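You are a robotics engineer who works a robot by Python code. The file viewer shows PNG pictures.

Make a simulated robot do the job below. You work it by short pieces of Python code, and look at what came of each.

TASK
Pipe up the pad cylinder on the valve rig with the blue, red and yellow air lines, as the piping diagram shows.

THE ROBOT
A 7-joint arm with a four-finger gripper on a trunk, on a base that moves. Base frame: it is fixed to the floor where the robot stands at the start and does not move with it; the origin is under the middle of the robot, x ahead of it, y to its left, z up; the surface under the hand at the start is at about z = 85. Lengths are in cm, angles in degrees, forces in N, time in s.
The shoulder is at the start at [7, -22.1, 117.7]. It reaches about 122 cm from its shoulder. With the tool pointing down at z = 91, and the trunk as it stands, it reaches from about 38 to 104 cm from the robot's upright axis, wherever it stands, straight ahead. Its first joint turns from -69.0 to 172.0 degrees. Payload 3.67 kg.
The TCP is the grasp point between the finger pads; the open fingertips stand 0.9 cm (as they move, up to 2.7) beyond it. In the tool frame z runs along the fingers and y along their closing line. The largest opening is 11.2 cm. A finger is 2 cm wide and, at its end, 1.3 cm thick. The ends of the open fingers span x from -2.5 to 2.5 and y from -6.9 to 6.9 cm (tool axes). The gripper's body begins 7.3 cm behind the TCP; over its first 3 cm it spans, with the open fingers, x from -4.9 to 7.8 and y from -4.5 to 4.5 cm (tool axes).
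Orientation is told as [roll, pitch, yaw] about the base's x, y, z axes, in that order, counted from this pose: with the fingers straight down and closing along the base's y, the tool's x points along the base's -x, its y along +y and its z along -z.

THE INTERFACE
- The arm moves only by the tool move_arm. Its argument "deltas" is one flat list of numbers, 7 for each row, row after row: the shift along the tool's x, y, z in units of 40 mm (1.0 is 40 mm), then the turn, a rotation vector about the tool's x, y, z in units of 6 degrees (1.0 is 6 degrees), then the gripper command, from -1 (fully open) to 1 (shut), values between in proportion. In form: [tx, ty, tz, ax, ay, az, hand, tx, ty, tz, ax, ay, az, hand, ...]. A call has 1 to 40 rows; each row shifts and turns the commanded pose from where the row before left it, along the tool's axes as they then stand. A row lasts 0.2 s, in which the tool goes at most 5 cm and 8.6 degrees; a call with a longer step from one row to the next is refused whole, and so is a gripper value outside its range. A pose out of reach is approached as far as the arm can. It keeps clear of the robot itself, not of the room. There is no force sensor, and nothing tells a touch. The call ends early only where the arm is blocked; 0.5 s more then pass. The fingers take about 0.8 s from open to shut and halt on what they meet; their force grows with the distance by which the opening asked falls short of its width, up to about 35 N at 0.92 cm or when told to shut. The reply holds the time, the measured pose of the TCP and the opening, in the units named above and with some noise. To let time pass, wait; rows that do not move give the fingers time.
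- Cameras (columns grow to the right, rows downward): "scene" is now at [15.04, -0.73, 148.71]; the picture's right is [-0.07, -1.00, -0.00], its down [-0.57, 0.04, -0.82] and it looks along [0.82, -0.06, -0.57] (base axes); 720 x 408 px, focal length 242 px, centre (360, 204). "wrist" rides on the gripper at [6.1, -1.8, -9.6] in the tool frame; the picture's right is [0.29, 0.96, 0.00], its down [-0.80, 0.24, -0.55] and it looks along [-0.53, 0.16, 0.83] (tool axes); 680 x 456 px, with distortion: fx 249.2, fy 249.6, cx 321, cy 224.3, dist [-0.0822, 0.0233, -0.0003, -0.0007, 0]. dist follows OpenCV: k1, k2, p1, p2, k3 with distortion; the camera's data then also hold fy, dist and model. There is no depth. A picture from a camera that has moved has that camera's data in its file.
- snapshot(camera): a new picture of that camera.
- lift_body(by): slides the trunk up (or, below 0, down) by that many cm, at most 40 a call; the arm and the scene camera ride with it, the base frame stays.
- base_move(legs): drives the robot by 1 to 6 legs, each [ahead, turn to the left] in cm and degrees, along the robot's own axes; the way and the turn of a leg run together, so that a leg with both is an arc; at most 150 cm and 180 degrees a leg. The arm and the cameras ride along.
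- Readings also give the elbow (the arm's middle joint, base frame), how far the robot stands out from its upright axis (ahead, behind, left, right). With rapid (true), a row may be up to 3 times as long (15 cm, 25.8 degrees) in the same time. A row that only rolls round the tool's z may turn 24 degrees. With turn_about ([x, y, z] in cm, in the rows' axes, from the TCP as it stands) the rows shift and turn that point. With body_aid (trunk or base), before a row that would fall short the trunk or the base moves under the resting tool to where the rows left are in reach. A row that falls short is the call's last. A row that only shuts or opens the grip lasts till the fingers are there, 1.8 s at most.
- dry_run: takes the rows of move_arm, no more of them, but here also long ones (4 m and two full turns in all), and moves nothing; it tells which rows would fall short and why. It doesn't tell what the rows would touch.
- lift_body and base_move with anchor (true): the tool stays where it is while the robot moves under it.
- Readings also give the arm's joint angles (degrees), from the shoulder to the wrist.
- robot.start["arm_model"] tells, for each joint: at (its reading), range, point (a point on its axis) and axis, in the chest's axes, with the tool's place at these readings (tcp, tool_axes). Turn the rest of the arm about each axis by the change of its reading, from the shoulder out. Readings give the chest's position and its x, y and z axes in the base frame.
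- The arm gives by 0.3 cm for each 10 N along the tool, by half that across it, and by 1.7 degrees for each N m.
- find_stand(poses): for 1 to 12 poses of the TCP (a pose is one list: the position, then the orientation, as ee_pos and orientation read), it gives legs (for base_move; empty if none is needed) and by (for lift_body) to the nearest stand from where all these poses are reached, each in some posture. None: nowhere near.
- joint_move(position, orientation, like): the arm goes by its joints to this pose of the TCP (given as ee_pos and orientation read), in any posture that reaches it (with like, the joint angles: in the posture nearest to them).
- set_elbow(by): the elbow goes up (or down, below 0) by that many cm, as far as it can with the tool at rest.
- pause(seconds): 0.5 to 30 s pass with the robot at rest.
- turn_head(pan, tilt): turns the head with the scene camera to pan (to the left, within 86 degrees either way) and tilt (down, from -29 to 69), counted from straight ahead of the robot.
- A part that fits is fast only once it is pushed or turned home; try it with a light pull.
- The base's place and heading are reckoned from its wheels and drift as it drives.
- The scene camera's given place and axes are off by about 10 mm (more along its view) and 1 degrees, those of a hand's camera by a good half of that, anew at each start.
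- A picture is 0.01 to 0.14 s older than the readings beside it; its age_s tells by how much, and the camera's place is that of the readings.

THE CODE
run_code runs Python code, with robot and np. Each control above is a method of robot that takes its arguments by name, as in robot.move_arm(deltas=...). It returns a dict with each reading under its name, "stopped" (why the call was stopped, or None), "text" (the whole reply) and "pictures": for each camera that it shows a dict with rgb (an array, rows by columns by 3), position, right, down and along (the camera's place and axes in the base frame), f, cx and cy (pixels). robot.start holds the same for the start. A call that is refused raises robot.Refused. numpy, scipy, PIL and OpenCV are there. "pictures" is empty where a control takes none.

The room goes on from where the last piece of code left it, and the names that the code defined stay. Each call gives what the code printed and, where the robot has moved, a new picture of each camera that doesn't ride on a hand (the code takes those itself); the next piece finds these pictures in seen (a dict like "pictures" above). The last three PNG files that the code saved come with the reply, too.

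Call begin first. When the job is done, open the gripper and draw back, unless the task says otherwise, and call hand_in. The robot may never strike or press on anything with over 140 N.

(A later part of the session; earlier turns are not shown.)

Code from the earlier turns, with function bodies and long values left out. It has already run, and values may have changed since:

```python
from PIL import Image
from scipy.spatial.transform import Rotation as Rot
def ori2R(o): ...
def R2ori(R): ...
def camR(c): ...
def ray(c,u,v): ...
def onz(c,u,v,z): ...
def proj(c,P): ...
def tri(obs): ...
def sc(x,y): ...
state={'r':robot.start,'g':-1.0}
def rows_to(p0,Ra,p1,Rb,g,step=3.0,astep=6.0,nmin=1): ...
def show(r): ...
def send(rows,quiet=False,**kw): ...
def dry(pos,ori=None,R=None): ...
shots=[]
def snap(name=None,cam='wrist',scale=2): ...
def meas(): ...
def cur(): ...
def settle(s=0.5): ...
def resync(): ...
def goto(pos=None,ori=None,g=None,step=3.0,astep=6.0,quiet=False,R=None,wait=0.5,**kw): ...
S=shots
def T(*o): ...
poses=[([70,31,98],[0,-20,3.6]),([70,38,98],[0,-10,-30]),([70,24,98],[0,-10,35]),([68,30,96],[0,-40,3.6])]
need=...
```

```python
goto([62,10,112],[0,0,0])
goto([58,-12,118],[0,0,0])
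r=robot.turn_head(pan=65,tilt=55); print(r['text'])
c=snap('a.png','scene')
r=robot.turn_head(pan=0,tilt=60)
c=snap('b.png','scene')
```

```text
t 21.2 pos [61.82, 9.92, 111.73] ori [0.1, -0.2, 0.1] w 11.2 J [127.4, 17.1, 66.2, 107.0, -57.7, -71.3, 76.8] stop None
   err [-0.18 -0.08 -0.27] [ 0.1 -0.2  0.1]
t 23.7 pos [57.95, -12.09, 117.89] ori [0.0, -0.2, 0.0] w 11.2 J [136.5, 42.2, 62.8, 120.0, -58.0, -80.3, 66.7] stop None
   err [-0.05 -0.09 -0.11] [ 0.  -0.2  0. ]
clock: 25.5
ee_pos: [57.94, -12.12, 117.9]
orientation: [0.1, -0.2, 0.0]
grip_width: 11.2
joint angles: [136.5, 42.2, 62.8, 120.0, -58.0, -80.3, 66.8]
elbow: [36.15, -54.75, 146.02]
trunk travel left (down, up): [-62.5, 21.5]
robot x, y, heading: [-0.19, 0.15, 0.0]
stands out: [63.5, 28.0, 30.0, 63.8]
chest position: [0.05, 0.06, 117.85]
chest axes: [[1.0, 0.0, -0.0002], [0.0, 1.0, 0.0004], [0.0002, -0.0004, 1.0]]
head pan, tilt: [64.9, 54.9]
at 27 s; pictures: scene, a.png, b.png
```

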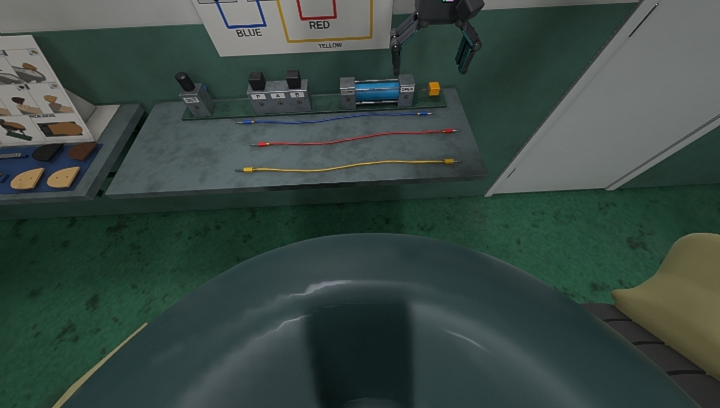

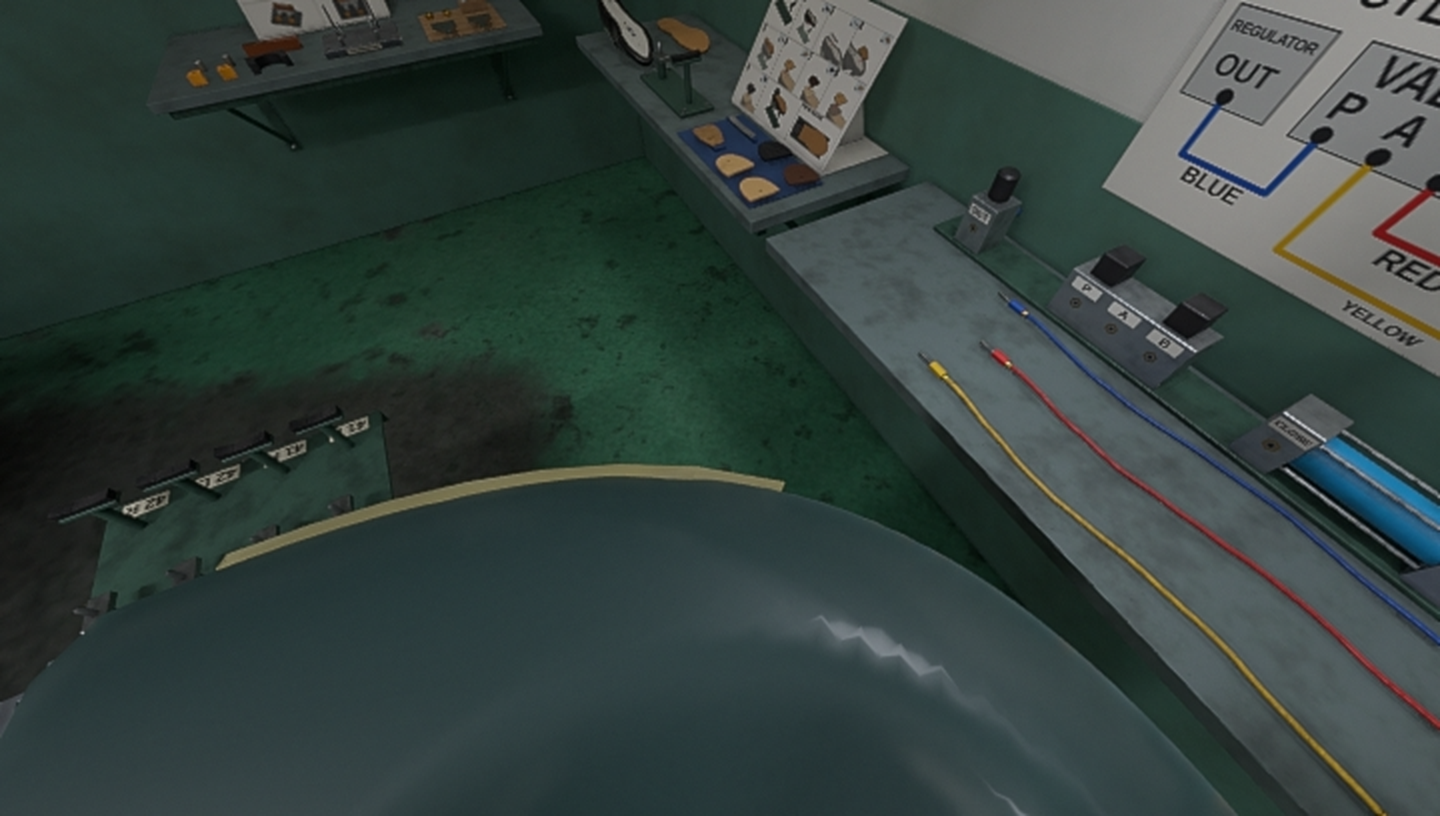

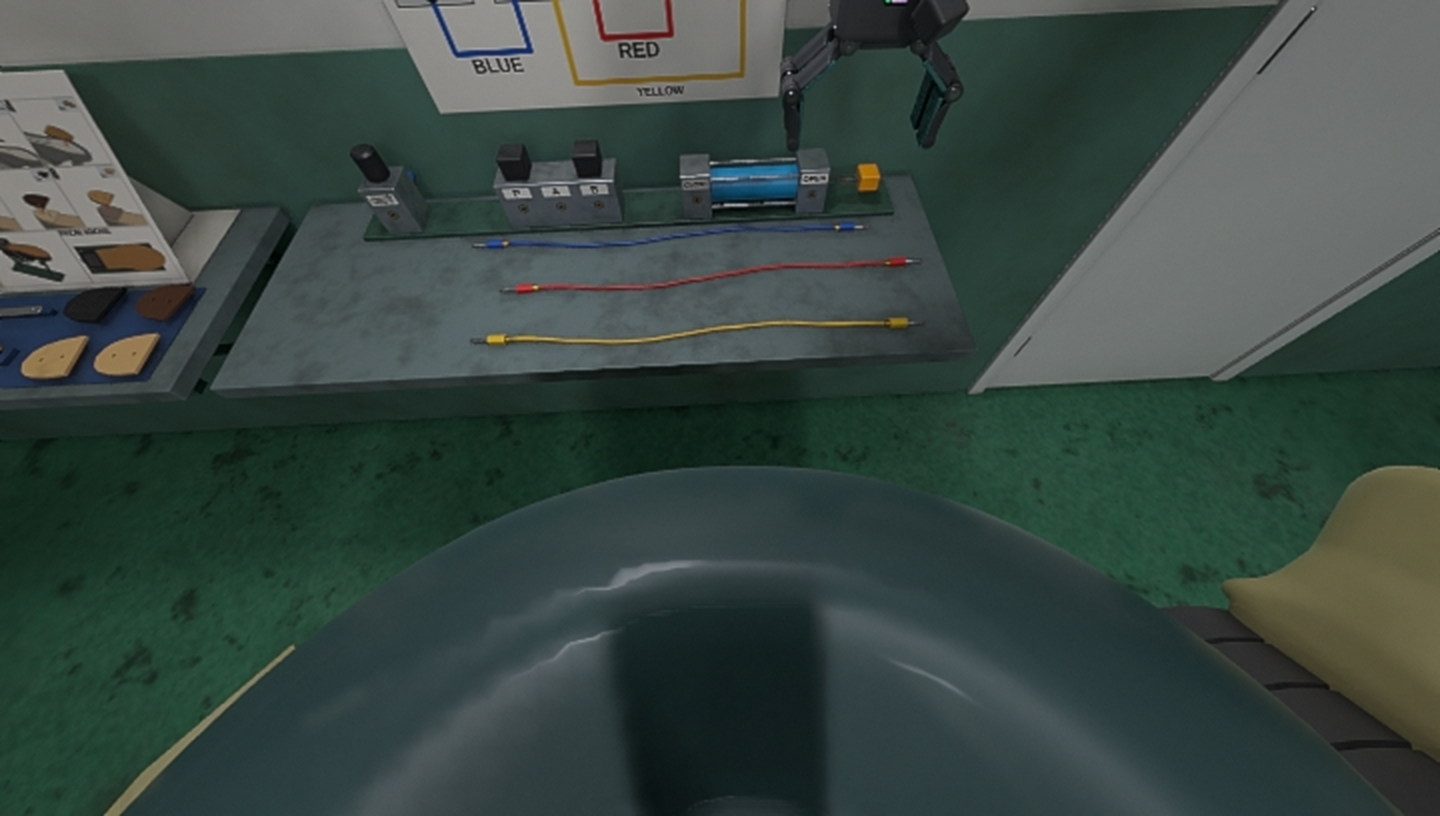

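```python
ca=shots[-2]
r=robot.turn_head(pan=86,tilt=40)
cb=snap('a.png','scene')
print(ca['position'],cb['position'])
for z in [0,60,85,100,120]:
    print(z,onz(ca,192,207,z),onz(ca,50,255,z),onz(ca,196,247,z))
```

```text
[  8.44   7.26 145.55] [  5.73   9.57 147.88]
0 [-60.35 149.36   0.  ] [-145.06  147.88    0.  ] [-59.94 114.21   0.  ]
60 [-31.99  90.78  60.  ] [-81.78  89.91  60.  ] [-31.75  70.12  60.  ]
85 [-20.18  66.38  85.  ] [-55.42  65.76  85.  ] [-20.01  51.75  85.  ]
100 [-13.09  51.73 100.  ] [-39.6   51.27 100.  ] [-12.96  40.73 100.  ]
120 [ -3.63  32.21 120.  ] [-18.51  31.94 120.  ] [ -3.56  26.03 120.  ]
at 29 s; pictures: scene, a.png
```

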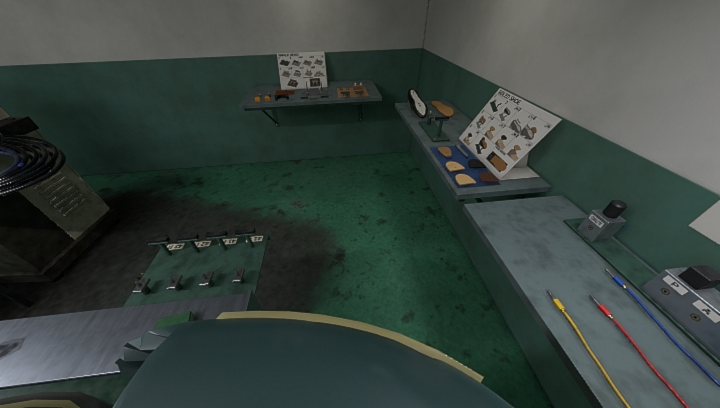

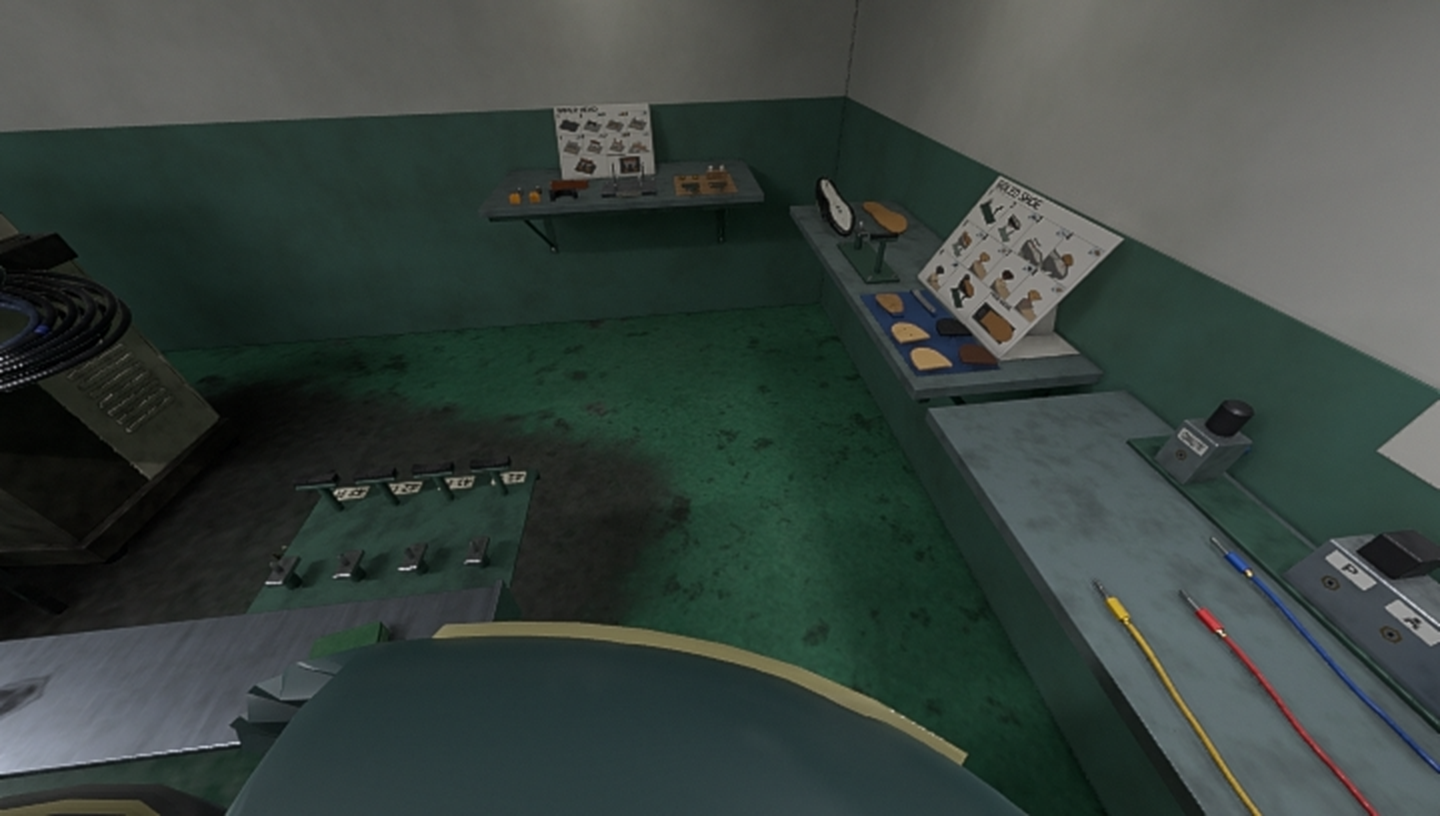

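```python
r=robot.lift_body(by=18); state['r']=r; print(r['text'])
settle()
cc=snap('a.png','scene')
r=robot.turn_head(pan=-86,tilt=40)
cd=snap('b.png','scene')
r=robot.lift_body(by=-18); state['r']=r
ce=snap('c.png','scene')
resync(); show(state['r'])
```

```text
clock: 32.0
ee_pos: [57.98, -12.25, 135.75]
orientation: [0.1, -0.2, 0.0]
grip_width: 11.2
joint angles: [136.2, 42.4, 63.3, 120.0, -58.2, -80.7, 66.9]
elbow: [36.25, -54.69, 163.47]
trunk travel left (down, up): [-80.5, 3.5]
robot x, y, heading: [-0.19, 0.15, 0.0]
stands out: [63.5, 28.0, 30.0, 64.0]
chest position: [0.07, -0.08, 135.56]
chest axes: [[1.0, 0.0, -0.0002], [0.0, 1.0, 0.0007], [0.0002, -0.0007, 1.0]]
head pan, tilt: [85.8, 40.0]
t 38.7 pos [57.9, -12.1, 117.87] ori [0.1, -0.2, 0.0] w 11.2 J [136.1, 42.3, 63.2, 120.0, -58.2, -80.6, 66.9] stop None
at 39 s; pictures: scene, a.png, b.png, c.png
```

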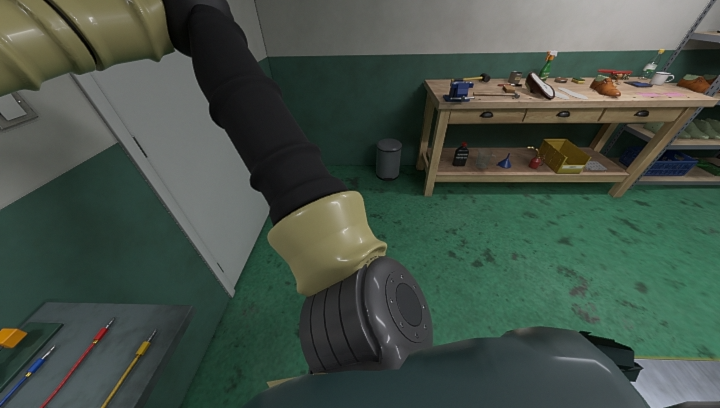

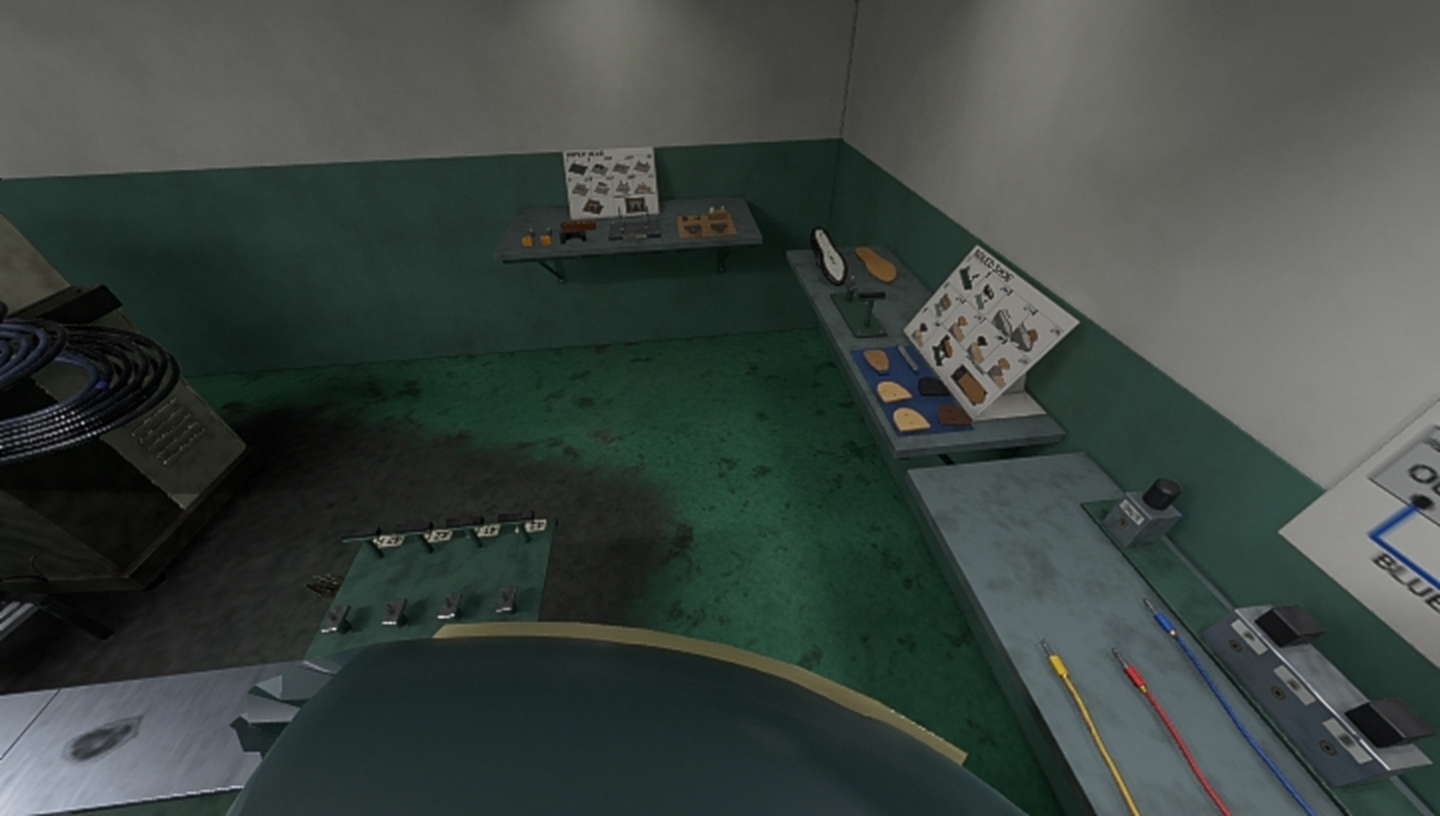

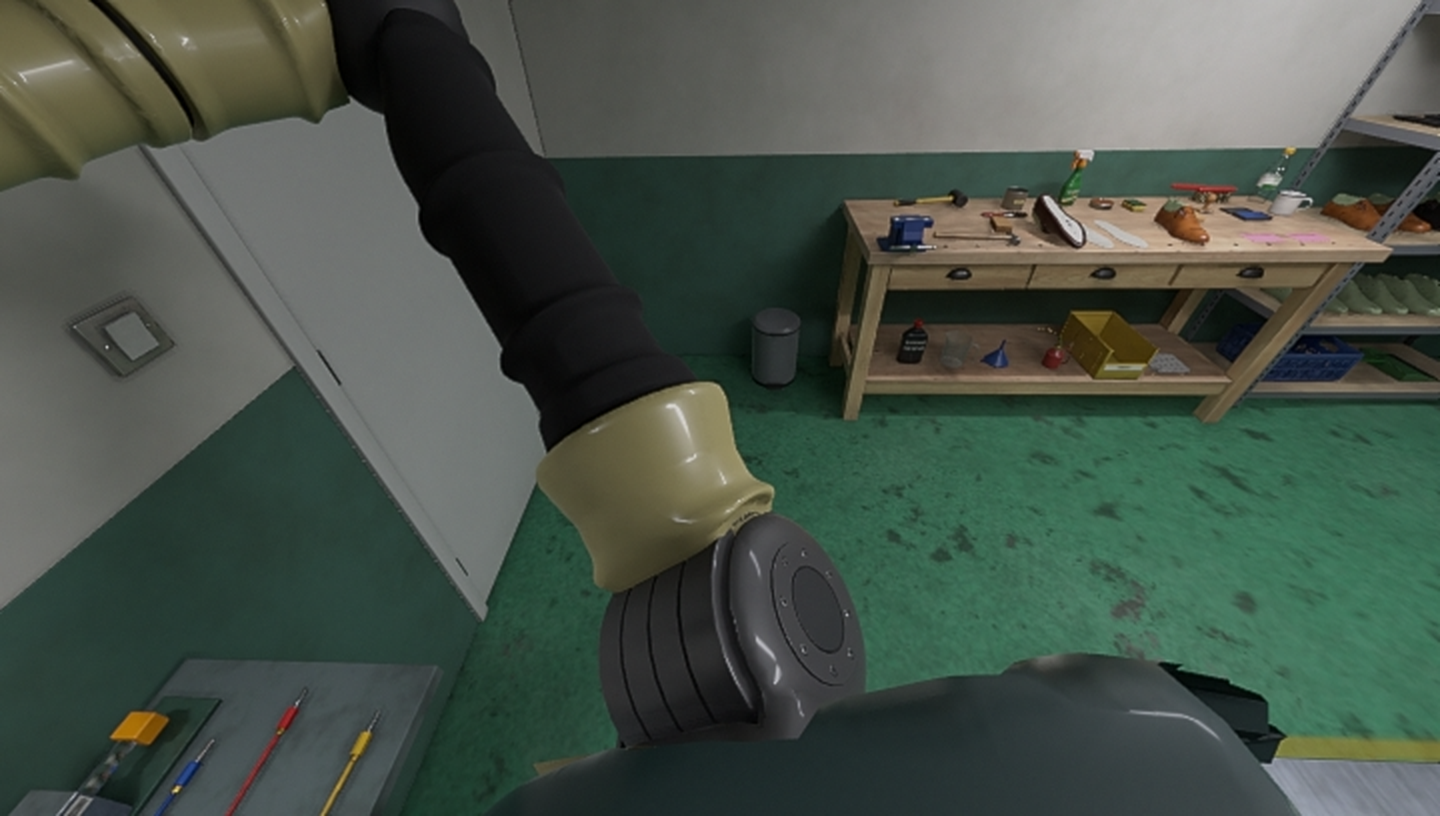

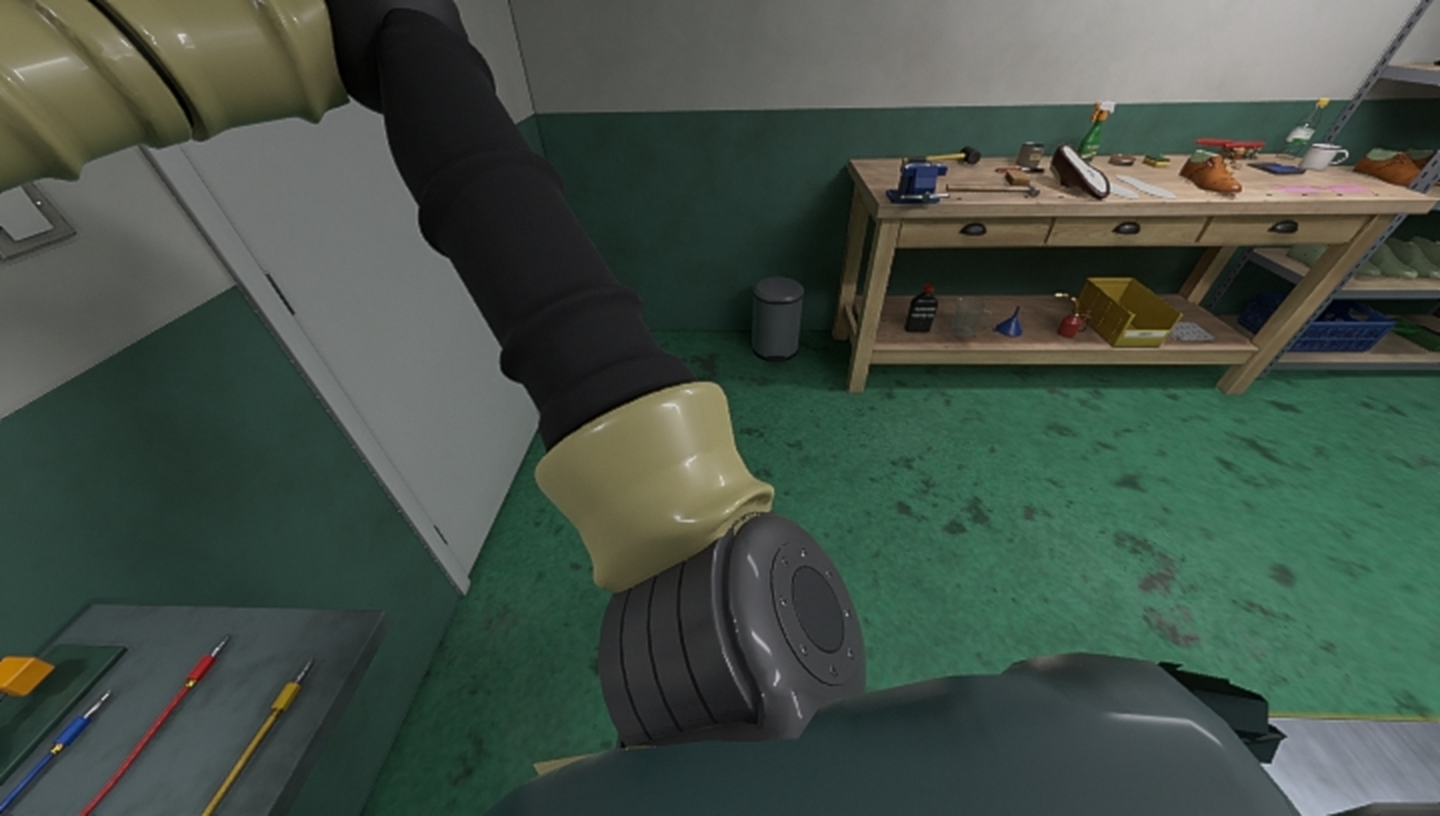

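```python
def T2(*o):
    P,e=tri([(c,(u+.5)/2-.5,(v+.5)/2-.5) for c,u,v in o]); return P,np.array(e).ravel()
print(T2((cb,539,471),(cc,557,519)))
print(T2((cb,478,541),(cc,507,590)))
print(T2((cb,350,553),(cc,396,600)))
print(T2((cb,20,692),(cc,100,740)))
print(T2((cb,927,409),(cc,908,469)))
for z in (45,55,65,75): print(z,onz(cb,252,290,z),onz(cb,260,310,z),onz(cb,193,312,z))
```

```text
(array([-30.  ,  88.11,  65.9 ]), array([ 0.3, -0.1, -0.2,  0.1]))
(array([-35.4 ,  66.29,  70.87]), array([ 0.5, -0.3, -0.4,  0.3]))
(array([-57.76,  65.46,  70.98]), array([ 1. , -0.7, -0.8,  0.7]))
(array([-102.31,   46.57,   64.91]), array([-3.8,  2.6,  3. , -2.4]))
(array([54.18, 82.82, 83.49]), array([ 0.6,  0.2, -0.5, -0.2]))
45 [-39.92  73.68  45.  ] [-33.9  63.7  45. ] [-62.55  64.93  45.  ]
55 [-35.48  67.45  55.  ] [-30.05  58.44  55.  ] [-55.92  59.55  55.  ]
65 [-31.04  61.22  65.  ] [-26.2   53.18  65.  ] [-49.28  54.17  65.  ]
75 [-26.61  54.99  75.  ] [-22.34  47.92  75.  ] [-42.64  48.79  75.  ]
at 39 s; pictures: none, as the robot has not moved
```

```python
robot.turn_head(pan=0,tilt=40)
r=robot.base_move(legs=[[0,64.3],[30,0],[0,-64.3]]); state['r']=r; print(r['text'])
resync(); show(state['r'])
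```

```text
clock: 48.3
ee_pos: [71.62, 15.35, 117.84]
orientation: [0.2, -0.1, 1.1]
grip_width: 11.2
joint angles: [136.3, 42.4, 63.0, 120.0, -58.0, -80.4, 67.1]
elbow: [51.17, -27.45, 145.86]
trunk travel left (down, up): [-62.6, 21.4]
robot x, y, heading: [13.44, 25.9, 1.5]
stands out: [63.5, 28.0, 30.0, 63.9]
chest position: [13.35, 26.13, 117.69]
chest axes: [[0.9997, 0.024, -0.0004], [-0.024, 0.9997, 0.0001], [0.0004, -0.0001, 1.0]]
head pan, tilt: [-0.1, 40.0]
t 48.8 pos [71.62, 15.37, 117.85] ori [0.2, -0.1, 1.2] w 11.2 J [136.4, 42.4, 62.9, 120.0, -58.0, -80.4, 67.1] stop None
at 49 s; pictures: scene
```

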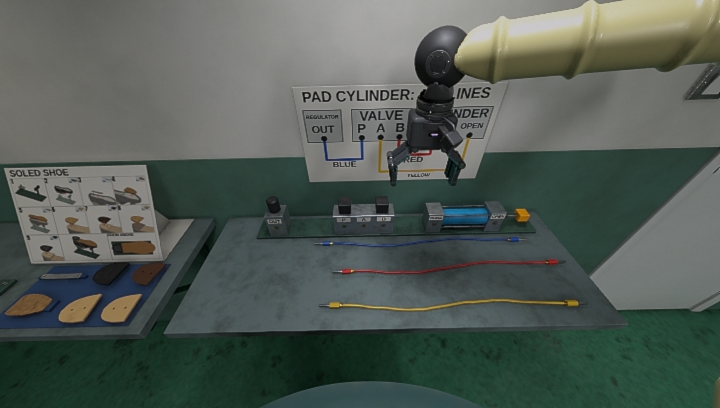

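```python
n0=len(shots); print(n0)
poses=[([74,29,97],[0,-10,3.6]),([72,42,97],[0,-10,-40]),([73,57,96],[0,-25,3.6]),([72,63,97],[0,-10,-30]),([73,47,97],[0,-10,30]),([70,38,94],[0,0,80]),([72,20,96],[0,-25,30]),([75,7,96],[0,-25,3.6]),([76,-2,97],[0,-10,-30]),([76,-13,96],[0,-25,3.6]),([74,-22,97],[0,-10,25]),([72,-22,95],[0,0,-80])]
for i,(P,o) in enumerate(poses):
    t=dry(P,o)
    if 'every row' not in t: print(P,o,t); continue
    goto(P,o); c=snap(); print(c['id'])
def sheet(ids,name,cols=2,scale=1):
    ims=[shots[i]['rgb'] for i in ids]
    while len(ims)%cols: ims.append(np.zeros_like(ims[0]))
    a=np.vstack([np.hstack(ims[i:i+cols]) for i in range(0,len(ims),cols)])
    Image.fromarray(a).resize((int(a.shape[1]*scale),int(a.shape[0]*scale)),Image.LANCZOS).save(name)
ids=list(range(n0,len(shots)))
sheet(ids[:4],'a.png');sheet(ids[4:8],'b.png');sheet(ids[8:],'c.png')
```

```text
14
t 51.6 pos [73.96, 29.07, 97.17] ori [-0.1, -10.1, 3.8] w 11.2 J [122.7, 23.3, 55.8, 122.0, -83.8, -58.5, 88.3] stop None
   err [-0.04  0.07  0.17] [-0.09 -0.11  0.18]
14
t 54.2 pos [72.07, 42.17, 97.15] ori [-0.1, -9.8, -40.0] w 11.2 J [122.4, 5.3, 59.5, 110.8, -72.7, -63.3, 134.4] stop None
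   err [0.07 0.17 0.15] [ 0.05  0.22 -0.02]
15
t 56.7 pos [73.14, 57.04, 96.05] ori [0.0, -25.0, 3.6] w 11.2 J [121.9, -9.0, 61.2, 103.7, -90.5, -58.5, 109.2] stop None
   err [0.14 0.04 0.05] [0. 0. 0.]
16
t 59.1 pos [72.07, 63.07, 97.01] ori [0.0, -9.8, -30.1] w 11.2 J [116.6, -14.0, 66.0, 87.4, -68.8, -68.9, 123.7] stop None
   err [0.07 0.07 0.01] [ 0.1   0.17 -0.1 ]
17
t 62.4 pos [73.17, 47.19, 97.04] ori [-0.1, -10.4, 29.8] w 11.2 J [114.6, 8.4, 66.7, 109.7, -82.2, -60.7, 68.5] stop None
   err [0.17 0.19 0.04] [ 0.11 -0.4  -0.22]
18
t 65.2 pos [69.94, 38.15, 94.15] ori [0.0, -0.2, 79.8] w 11.2 J [110.9, 16.8, 66.8, 115.4, -77.9, -66.7, 13.6] stop None
   err [-0.06  0.15  0.15] [ 0.2  -0.04 -0.2 ]
19
t 68.2 pos [71.88, 19.92, 96.11] ori [-0.1, -25.3, 29.9] w 11.2 J [115.2, 45.0, 59.8, 136.3, -111.0, -57.9, 68.8] stop None
   err [-0.12 -0.08  0.11] [ 0.07 -0.31 -0.14]
20
t 70.1 pos [74.76, 7.08, 96.21] ori [-0.1, -25.1, 3.7] w 11.2 J [118.3, 56.7, 55.6, 135.8, -112.5, -66.3, 81.1] stop None
   err [-0.24  0.08  0.21] [-0.08 -0.11  0.06]
21
t 72.4 pos [76.01, -1.9, 97.13] ori [0.0, -10.1, -30.3] w 11.2 J [120.4, 60.9, 55.7, 126.3, -92.8, -76.7, 94.3] stop None
   err [0.01 0.1  0.13] [-0.05 -0.09 -0.3 ]
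22
t 74.8 pos [75.72, -12.87, 96.26] ori [0.0, -24.9, 3.5] w 11.2 J [123.9, 81.7, 51.8, 130.3, -108.3, -66.6, 49.8] stop None
   err [-0.28  0.13  0.26] [-0.01  0.1  -0.1 ]
23
t 77.3 pos [73.7, -21.84, 97.19] ori [-0.2, -9.8, 25.0] w 11.2 J [128.1, 86.3, 52.2, 120.0, -89.7, -79.3, 9.5] stop None
   err [-0.3   0.16  0.19] [-0.26  0.1  -0.03]
24
t 81.8 pos [71.8, -21.95, 95.21] ori [0.2, 0.1, -80.3] w 11.2 J [124.3, 83.4, 52.8, 119.1, -88.2, -85.4, 116.1] stop None
   err [-0.2   0.05  0.21] [ 0.13 -0.18 -0.3 ]
25
at 82 s; pictures: scene, a.png, b.png, c.png
```

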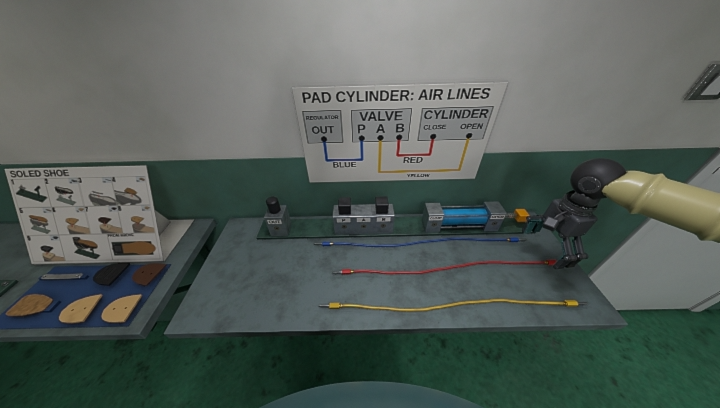

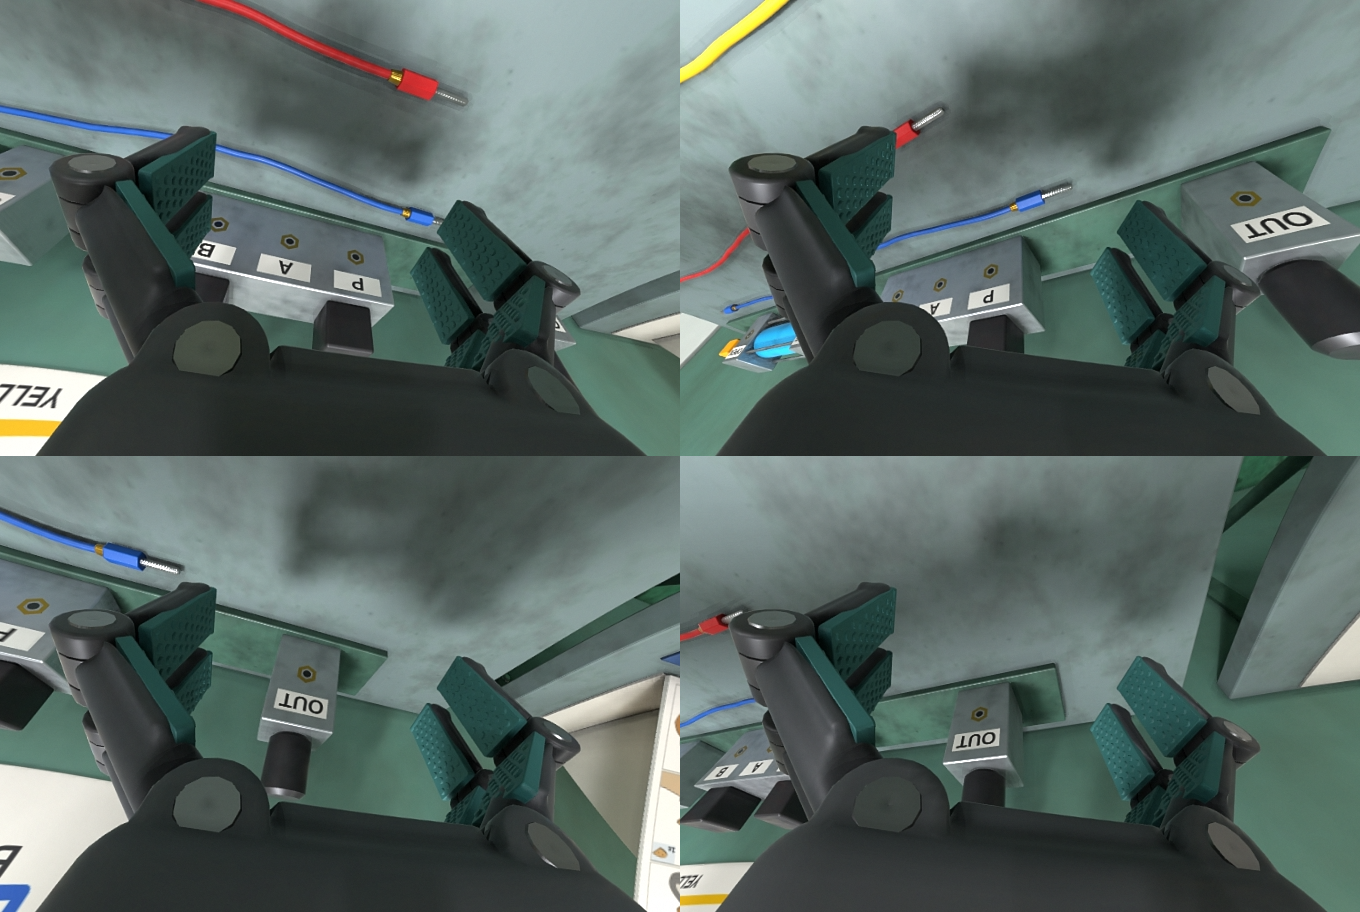

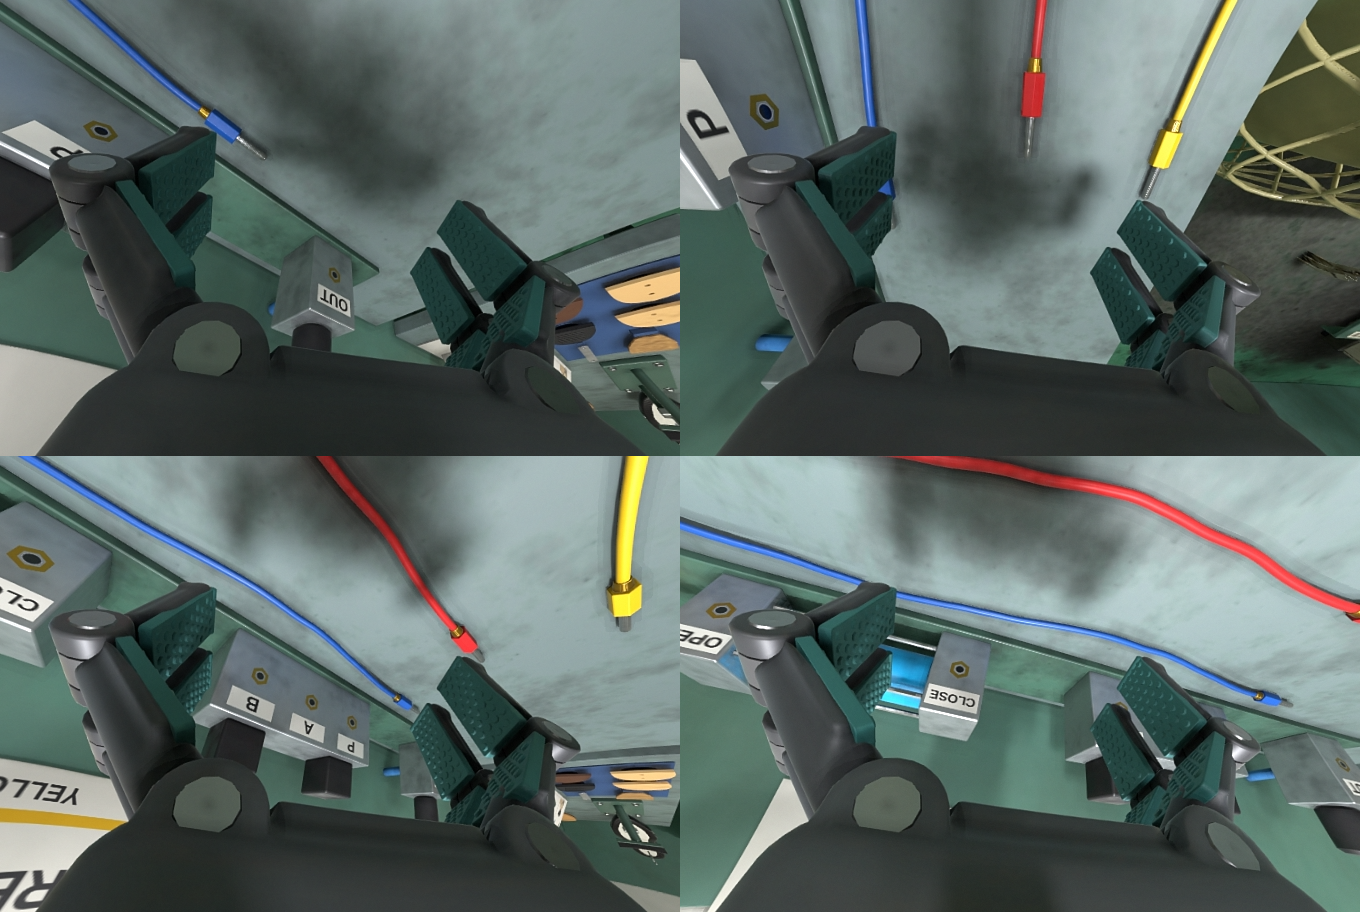

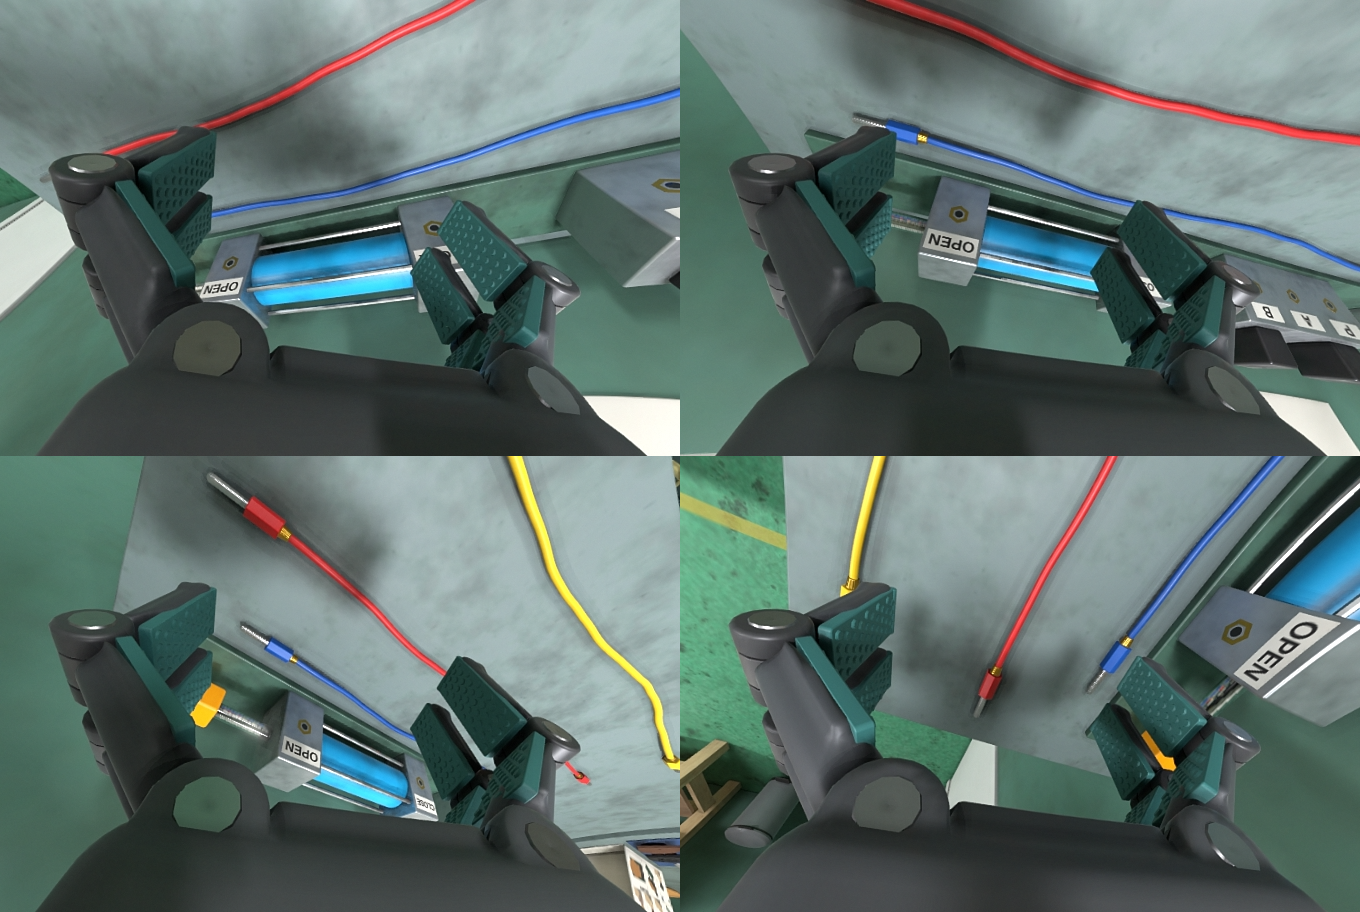

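```python
from scipy.optimize import least_squares, minimize
from scipy.ndimage import map_coordinates
lab={14:dict(CLOSE=(10,173),B=(219,224),A=(289,241),P=(355,257)),
15:dict(B=(218,295),A=(260,285),P=(311,271),OUT=(565,198)),
16:dict(P=(33,150),OUT=(307,217)),17:dict(OUT=(299,258)),18:dict(P=(100,131),OUT=(335,274)),19:dict(P=(84,111)),
20:dict(CLOSE=(31,103),B=(260,220),A=(312,246),P=(352,266)),21:dict(OPEN=(41,154),CLOSE=(280,213)),
22:dict(OPEN=(230,262),CLOSE=(434,228)),23:dict(OPEN=(278,214),B=(578,287),A=(614,296),P=(650,305)),24:dict(OPEN=(304,270)),25:dict(OPEN=(557,175))}
del lab[23]['B']
names=['OUT','P','A','B','CLOSE','OPEN']
ports={}
for n in names:
    P,e=tri([(shots[i],*lab[i][n]) for i in lab if n in lab[i]]); ports[n]=P; print(n,P,np.array(e).ravel())
def samp(c,Pts):
    uv=proj(c,Pts.reshape(-1,3))
    return np.stack([map_coordinates(c['rgb'][...,k].astype(float),[uv[:,1],uv[:,0]],order=3,mode='nearest') for k in range(3)],-1).reshape(Pts.shape)
def rigaxes(yaw):
    a=np.radians(yaw); return np.array([np.cos(a),np.sin(a),0]),np.array([-np.sin(a),np.cos(a),0]),np.array([0,0,1.])
def onplane(c,u,v,P0,n):
    o,d=ray(c,u,v); return o+d*((P0-o)@n)/(d@n)
def patch(c,P0,e1,e2,half=1.5,res=0.025):
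    g=np.arange(-half,half+1e-6,res); a,b=np.meshgrid(g,g)
    return samp(c,P0+a[...,None]*e1+b[...,None]*e2)
def refine(c,uv,P0,yaw=3.6,rad=1.15):
    n,l,up=rigaxes(yaw); Q=onplane(c,*uv,P0,n)
    pt=patch(c,Q,-l,-up,2.0,0.04); N=pt.shape[0]; g=np.arange(-rad,rad+1e-6,0.04); a,b=np.meshgrid(g,g); m=a*a+b*b<rad*rad; a=a[m];b=b[m]
    def f(x):
        s=0
        for k in range(3):
            A=map_coordinates(pt[...,k],[(x[1]+b+2)/.04,(x[0]+a+2)/.04],order=1);B=map_coordinates(pt[...,k],[(x[1]-b+2)/.04,(x[0]-a+2)/.04],order=1); s+=np.mean((A-B)**2)
        return s
    r=minimize(f,[0,0],method='Nelder-Mead',options=dict(initial_simplex=[[0,0],[.1,0],[0,.1]],xatol=1e-3,fatol=1e-2))
    Q2=Q-l*r.x[0]-up*r.x[1]
    return proj(c,Q2)[0],Q2
obs=[];tiles=[]
n_,l_,up_=rigaxes(3.6)
for i in lab:
    for n in lab[i]:
        uv,Q=refine(shots[i],lab[i][n],ports[n]); obs.append((i,n,uv)); tiles.append(patch(shots[i],Q,-l_,-up_))
        print(i,n,uv,uv-lab[i][n])
while len(tiles)%7: tiles.append(tiles[0]*0)
a=np.vstack([np.hstack(tiles[i:i+7]) for i in range(0,len(tiles),7)])
Image.fromarray(a.clip(0,255).astype('uint8')).resize((int(a.shape[1]*1.5),int(a.shape[0]*1.5))).save('a.png')
```

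```text
OUT [82.11 58.04 90.19] [ 2.2  0.   1.1  0.6 -1.2 -1.9 -1.9  0.3]
P [83.09 35.52 90.21] [ 0.2  0.2 -2.3 -2.7  2.3 -4.3  2.4 -3.4  2.   3.5 -0.9  1.5 -3.7  4.8]
A [83.34 29.11 90.13] [ 1.5 -0.8 -1.8 -4.5  0.3  0.6 -3.5  3.8]
B [84.06 22.6  90.11] [-0.2  1.1 -0.2 -2.  -0.9  1.2]
CLOSE [84.56  5.55 90.25] [-1.  -2.6  5.3  1.4 -1.5  1.8 -0.2  0.7]
OPEN [ 85.56 -14.4   90.21] [ 1.4 -0.9 -1.  -0.9 -0.2  1.4 -1.1  1.  -0.4 -1.5]
14 CLOSE [  9.07 173.01] [-0.93  0.01]
14 B [218.01 223.82] [-0.99 -0.18]
14 A [289.44 241.01] [0.44 0.01]
14 P [355.28 256.58] [ 0.28 -0.42]
15 B [217.31 295.2 ] [-0.69  0.2 ]
15 A [259.61 284.22] [-0.39 -0.78]
15 P [310.33 270.59] [-0.67 -0.41]
15 OUT [564.67 197.89] [-0.33 -0.11]
16 P [ 33.07 149.61] [ 0.07 -0.39]
16 OUT [306.48 217.43] [-0.52  0.43]
17 OUT [298.93 257.42] [-0.07 -0.58]
18 P [100.85 130.76] [ 0.85 -0.24]
18 OUT [334.22 274.48] [-0.78  0.48]
19 P [ 85.11 111.53] [1.11 0.53]
20 CLOSE [ 31.62 102.59] [ 0.62 -0.41]
20 B [259.82 219.58] [-0.18 -0.42]
20 A [311.54 245.81] [-0.46 -0.19]
20 P [351.78 266.04] [-0.22  0.04]
21 OPEN [ 41.   153.66] [-0.   -0.34]
21 CLOSE [279.3 212.9] [-0.7 -0.1]
22 OPEN [229.74 262.63] [-0.26  0.63]
22 CLOSE [433.78 227.55] [-0.22 -0.45]
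23 OPEN [278.41 213.62] [ 0.41 -0.38]
23 A [612.67 295.69] [-1.33 -0.31]
23 P [649.47 304.67] [-0.53 -0.33]
24 OPEN [304.16 270.24] [0.16 0.24]
25 OPEN [555.47 175.47] [-1.53  0.47]
at 82 s; pictures: a.png
```

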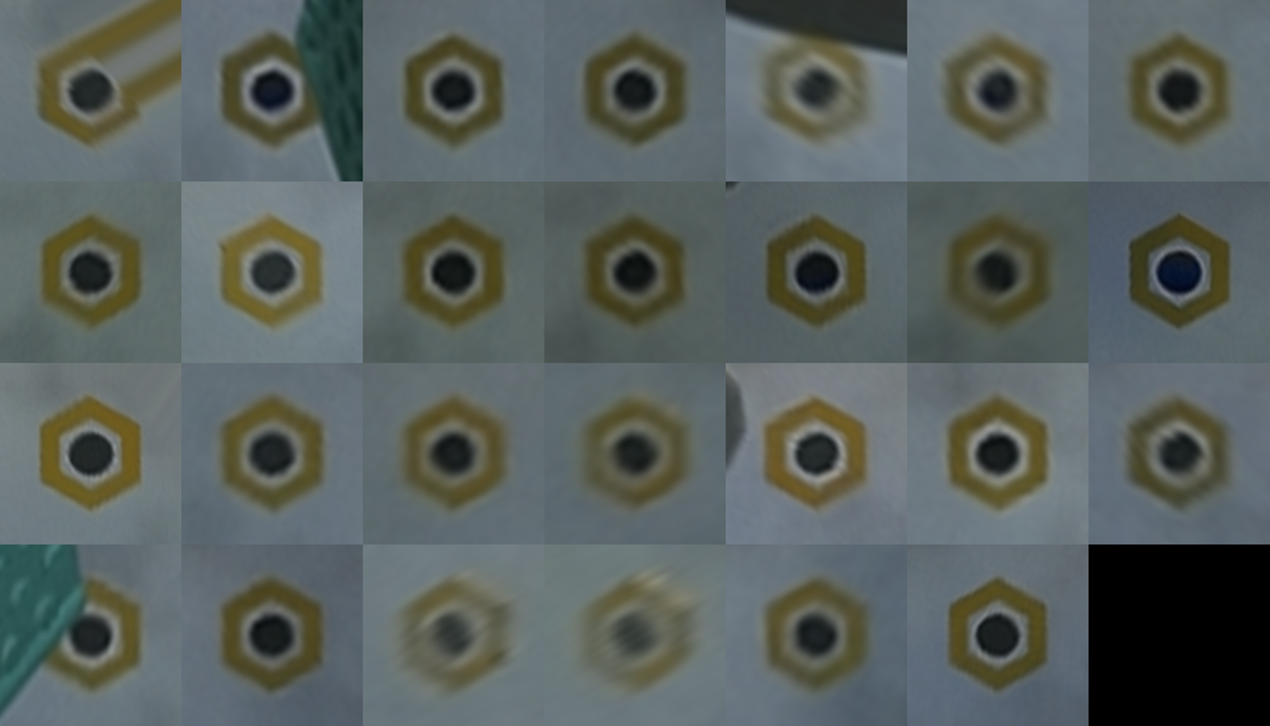

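```python
lab0={4:{},5:dict(B=(231.5,279),A=(282,272),P=(338.5,263),OUT=(580,222.5)),6:dict(A=(262.5,256),P=(306,284),OUT=(401,342)),7:dict(CLOSE=(59,148),B=(229.5,189),A=(289.5,204),P=(345.5,218))}
obs0=[]
p00={'OUT':[80.72,58.35,90.16],'P':[82.4,36,90.1],'A':[82.9,29.6,90.1],'B':[83.39,23.35,90.06],'CLOSE':[83.84,6.17,90.41]}
for i in lab0:
    for n in lab0[i]:
        uv,Q=refine(shots[i],lab0[i][n],np.array(p00[n])); obs0.append((i,n,uv))
obs=[o for o in obs if (o[0],o[1]) not in [(14,'CLOSE'),(14,'B'),(22,'CLOSE')]]
def corr(c,he):
    c2=dict(c); Rc=camR(c); R2=Rc@Rot.from_rotvec(np.radians(he[3:6])).as_matrix()
    c2['position']=np.array(c['position'])+Rc@he[:3]; c2['right'],c2['down'],c2['along']=R2.T
    return c2
def res(x,use0=True):
    he=x[:6];P=dict(zip(names,x[6:24].reshape(6,3)));out=[]
    for i,n,uv in obs: out+=list(proj(corr(shots[i],he),P[n])[0]-uv)
    Rz=Rot.from_euler('z',x[26],degrees=True).as_matrix();c0=np.array([83,30,90])
    for i,n,uv in obs0: out+=list(proj(corr(shots[i],he),Rz@(P[n]-c0)+c0+[x[24],x[25],0])[0]-uv)
    return np.r_[out,he[:3]/0.6*.5,he[3:]/0.6*.5]
x0=np.r_[np.zeros(6),np.concatenate([ports[n] for n in names]),0,0,0]
s=least_squares(res,x0,loss='soft_l1'); x=s.x; he=x[:6]
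cov=np.linalg.inv(s.jac.T@s.jac)*np.mean(s.fun**2)
print('he',he,np.sqrt(np.diag(cov))[:6],x[24:],'rms',np.sqrt(np.mean(s.fun**2)))
for k,n in enumerate(names): ports[n]=x[6+3*k:9+3*k]; print(n,ports[n])
for o,e in zip(obs+obs0,s.fun.reshape(-1,2)): print(o[0],o[1],e,end='; ')
PP=np.array([ports[n] for n in names]); k=np.polyfit(PP[:,1],PP[:,0],1); print('\nyaw',-np.degrees(np.arctan(k[0])),PP[:,0]-np.polyval(k,PP[:,1]))
```

```text
he [-0.29 -0.25  0.23 -0.07 -0.16  0.84] [0.04 0.06 0.06 0.11 0.06 0.05] [-0.5   0.74  0.56] rms 0.5187608069586573
OUT [82.33 57.63 89.85]
P [83.24 35.15 89.92]
A [83.5  28.64 89.91]
B [83.8  22.14 89.93]
CLOSE [84.44  5.19 89.93]
OPEN [ 85.55 -14.77  89.85]
14 A [-0.23  0.13]; 14 P [0.04 0.33]; 15 B [ 0.08 -0.34]; 15 A [-0.04 -0.62]; 15 P [ 0.06 -0.36]; 15 OUT [0.25 0.09]; 16 P [ 1.13 -0.16]; 16 OUT [ 0.75 -0.35]; 17 OUT [-0.22  0.8 ]; 18 P [-1.24 -1.88]; 18 OUT [-1.02 -1.53]; 19 P [0.03 0.19]; 20 CLOSE [ 0.26 -0.03]; 20 B [0.15 0.1 ]; 20 A [ 0.45 -0.12]; 20 P [0.47 0.04]; 21 OPEN [-0.18  1.07]; 21 CLOSE [-0.31  0.26]; 22 OPEN [ 0.33 -0.18]; 23 OPEN [-0.5   0.29]; 23 A [-0.2   0.02]; 23 P [-0.32  0.22]; 24 OPEN [ 0.34 -0.86]; 25 OPEN [-0.18 -0.28]; 5 B [0.05 0.46]; 5 A [-0.28  0.27]; 5 P [-0.3   0.43]; 5 OUT [0.11 0.1 ]; 6 A [0.04 1.23]; 6 P [0.26 1.12]; 6 OUT [0.44 0.09]; 7 CLOSE [-0.23 -0.09]; 7 B [-0.25 -0.17]; 7 A [-0.06 -0.44]; 7 P [ 0.31 -0.27]; 
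yaw 2.5157153736787903 [ 0.07 -0.01 -0.04 -0.02 -0.12  0.11]
at 82 s; pictures: none, as the robot has not moved
```

```python
from PIL import ImageDraw
def C(i): return corr(shots[i] if isinstance(i,(int,np.integer)) else i,he)
def topview(c,cx,cy,z,hx=3,hy=5,res=0.025,grid=1):
    # picture: up=+x, left=+y
    gx=np.arange(hx,-hx,-res); gy=np.arange(hy,-hy,-res); Y,X=np.meshgrid(gy+cy,gx+cx)
    im=Image.fromarray(samp(c,np.stack([X,Y,np.full_like(X,z)],-1)).clip(0,255).astype('uint8')); d=ImageDraw.Draw(im,'RGBA')
    for x in np.arange(np.ceil((cx-hx)/grid)*grid,cx+hx,grid):
        v=(cx+hx-x)/res; d.line([(0,v),(im.width,v)],fill=(255,255,255,60)); d.text((0,v),'%g'%x,fill=(255,255,0))
    for y in np.arange(np.ceil((cy-hy)/grid)*grid,cy+hy,grid):
        u=(cy+hy-y)/res; d.line([(u,0),(u,im.height)],fill=(255,255,255,60)); d.text((u,0),'%g'%y,fill=(255,255,0))
    return np.array(im)
def tile(ts,name,cols=3,scale=1):
    ts=list(ts)
    while len(ts)%cols: ts.append(ts[0]*0)
    a=np.vstack([np.hstack(ts[i:i+cols]) for i in range(0,len(ts),cols)])
    Image.fromarray(a).resize((int(a.shape[1]*scale),int(a.shape[0]*scale)),Image.LANCZOS).save(name)
tile([topview(C(i),68.8,34.5,85.6) for i in (14,19,15)]+[topview(C(i),79.3,42,85.6) for i in (16,18,15)]+[topview(C(i),82.5,-23.5,85.6) for i in (23,24,25)]+[topview(C(i),73.5,-30.5,85.6) for i in (24,25)]+[topview(C(19),58,36.5,85.6)],'a.png',3,1.2)
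```

```text
at 82 s; pictures: a.png
```

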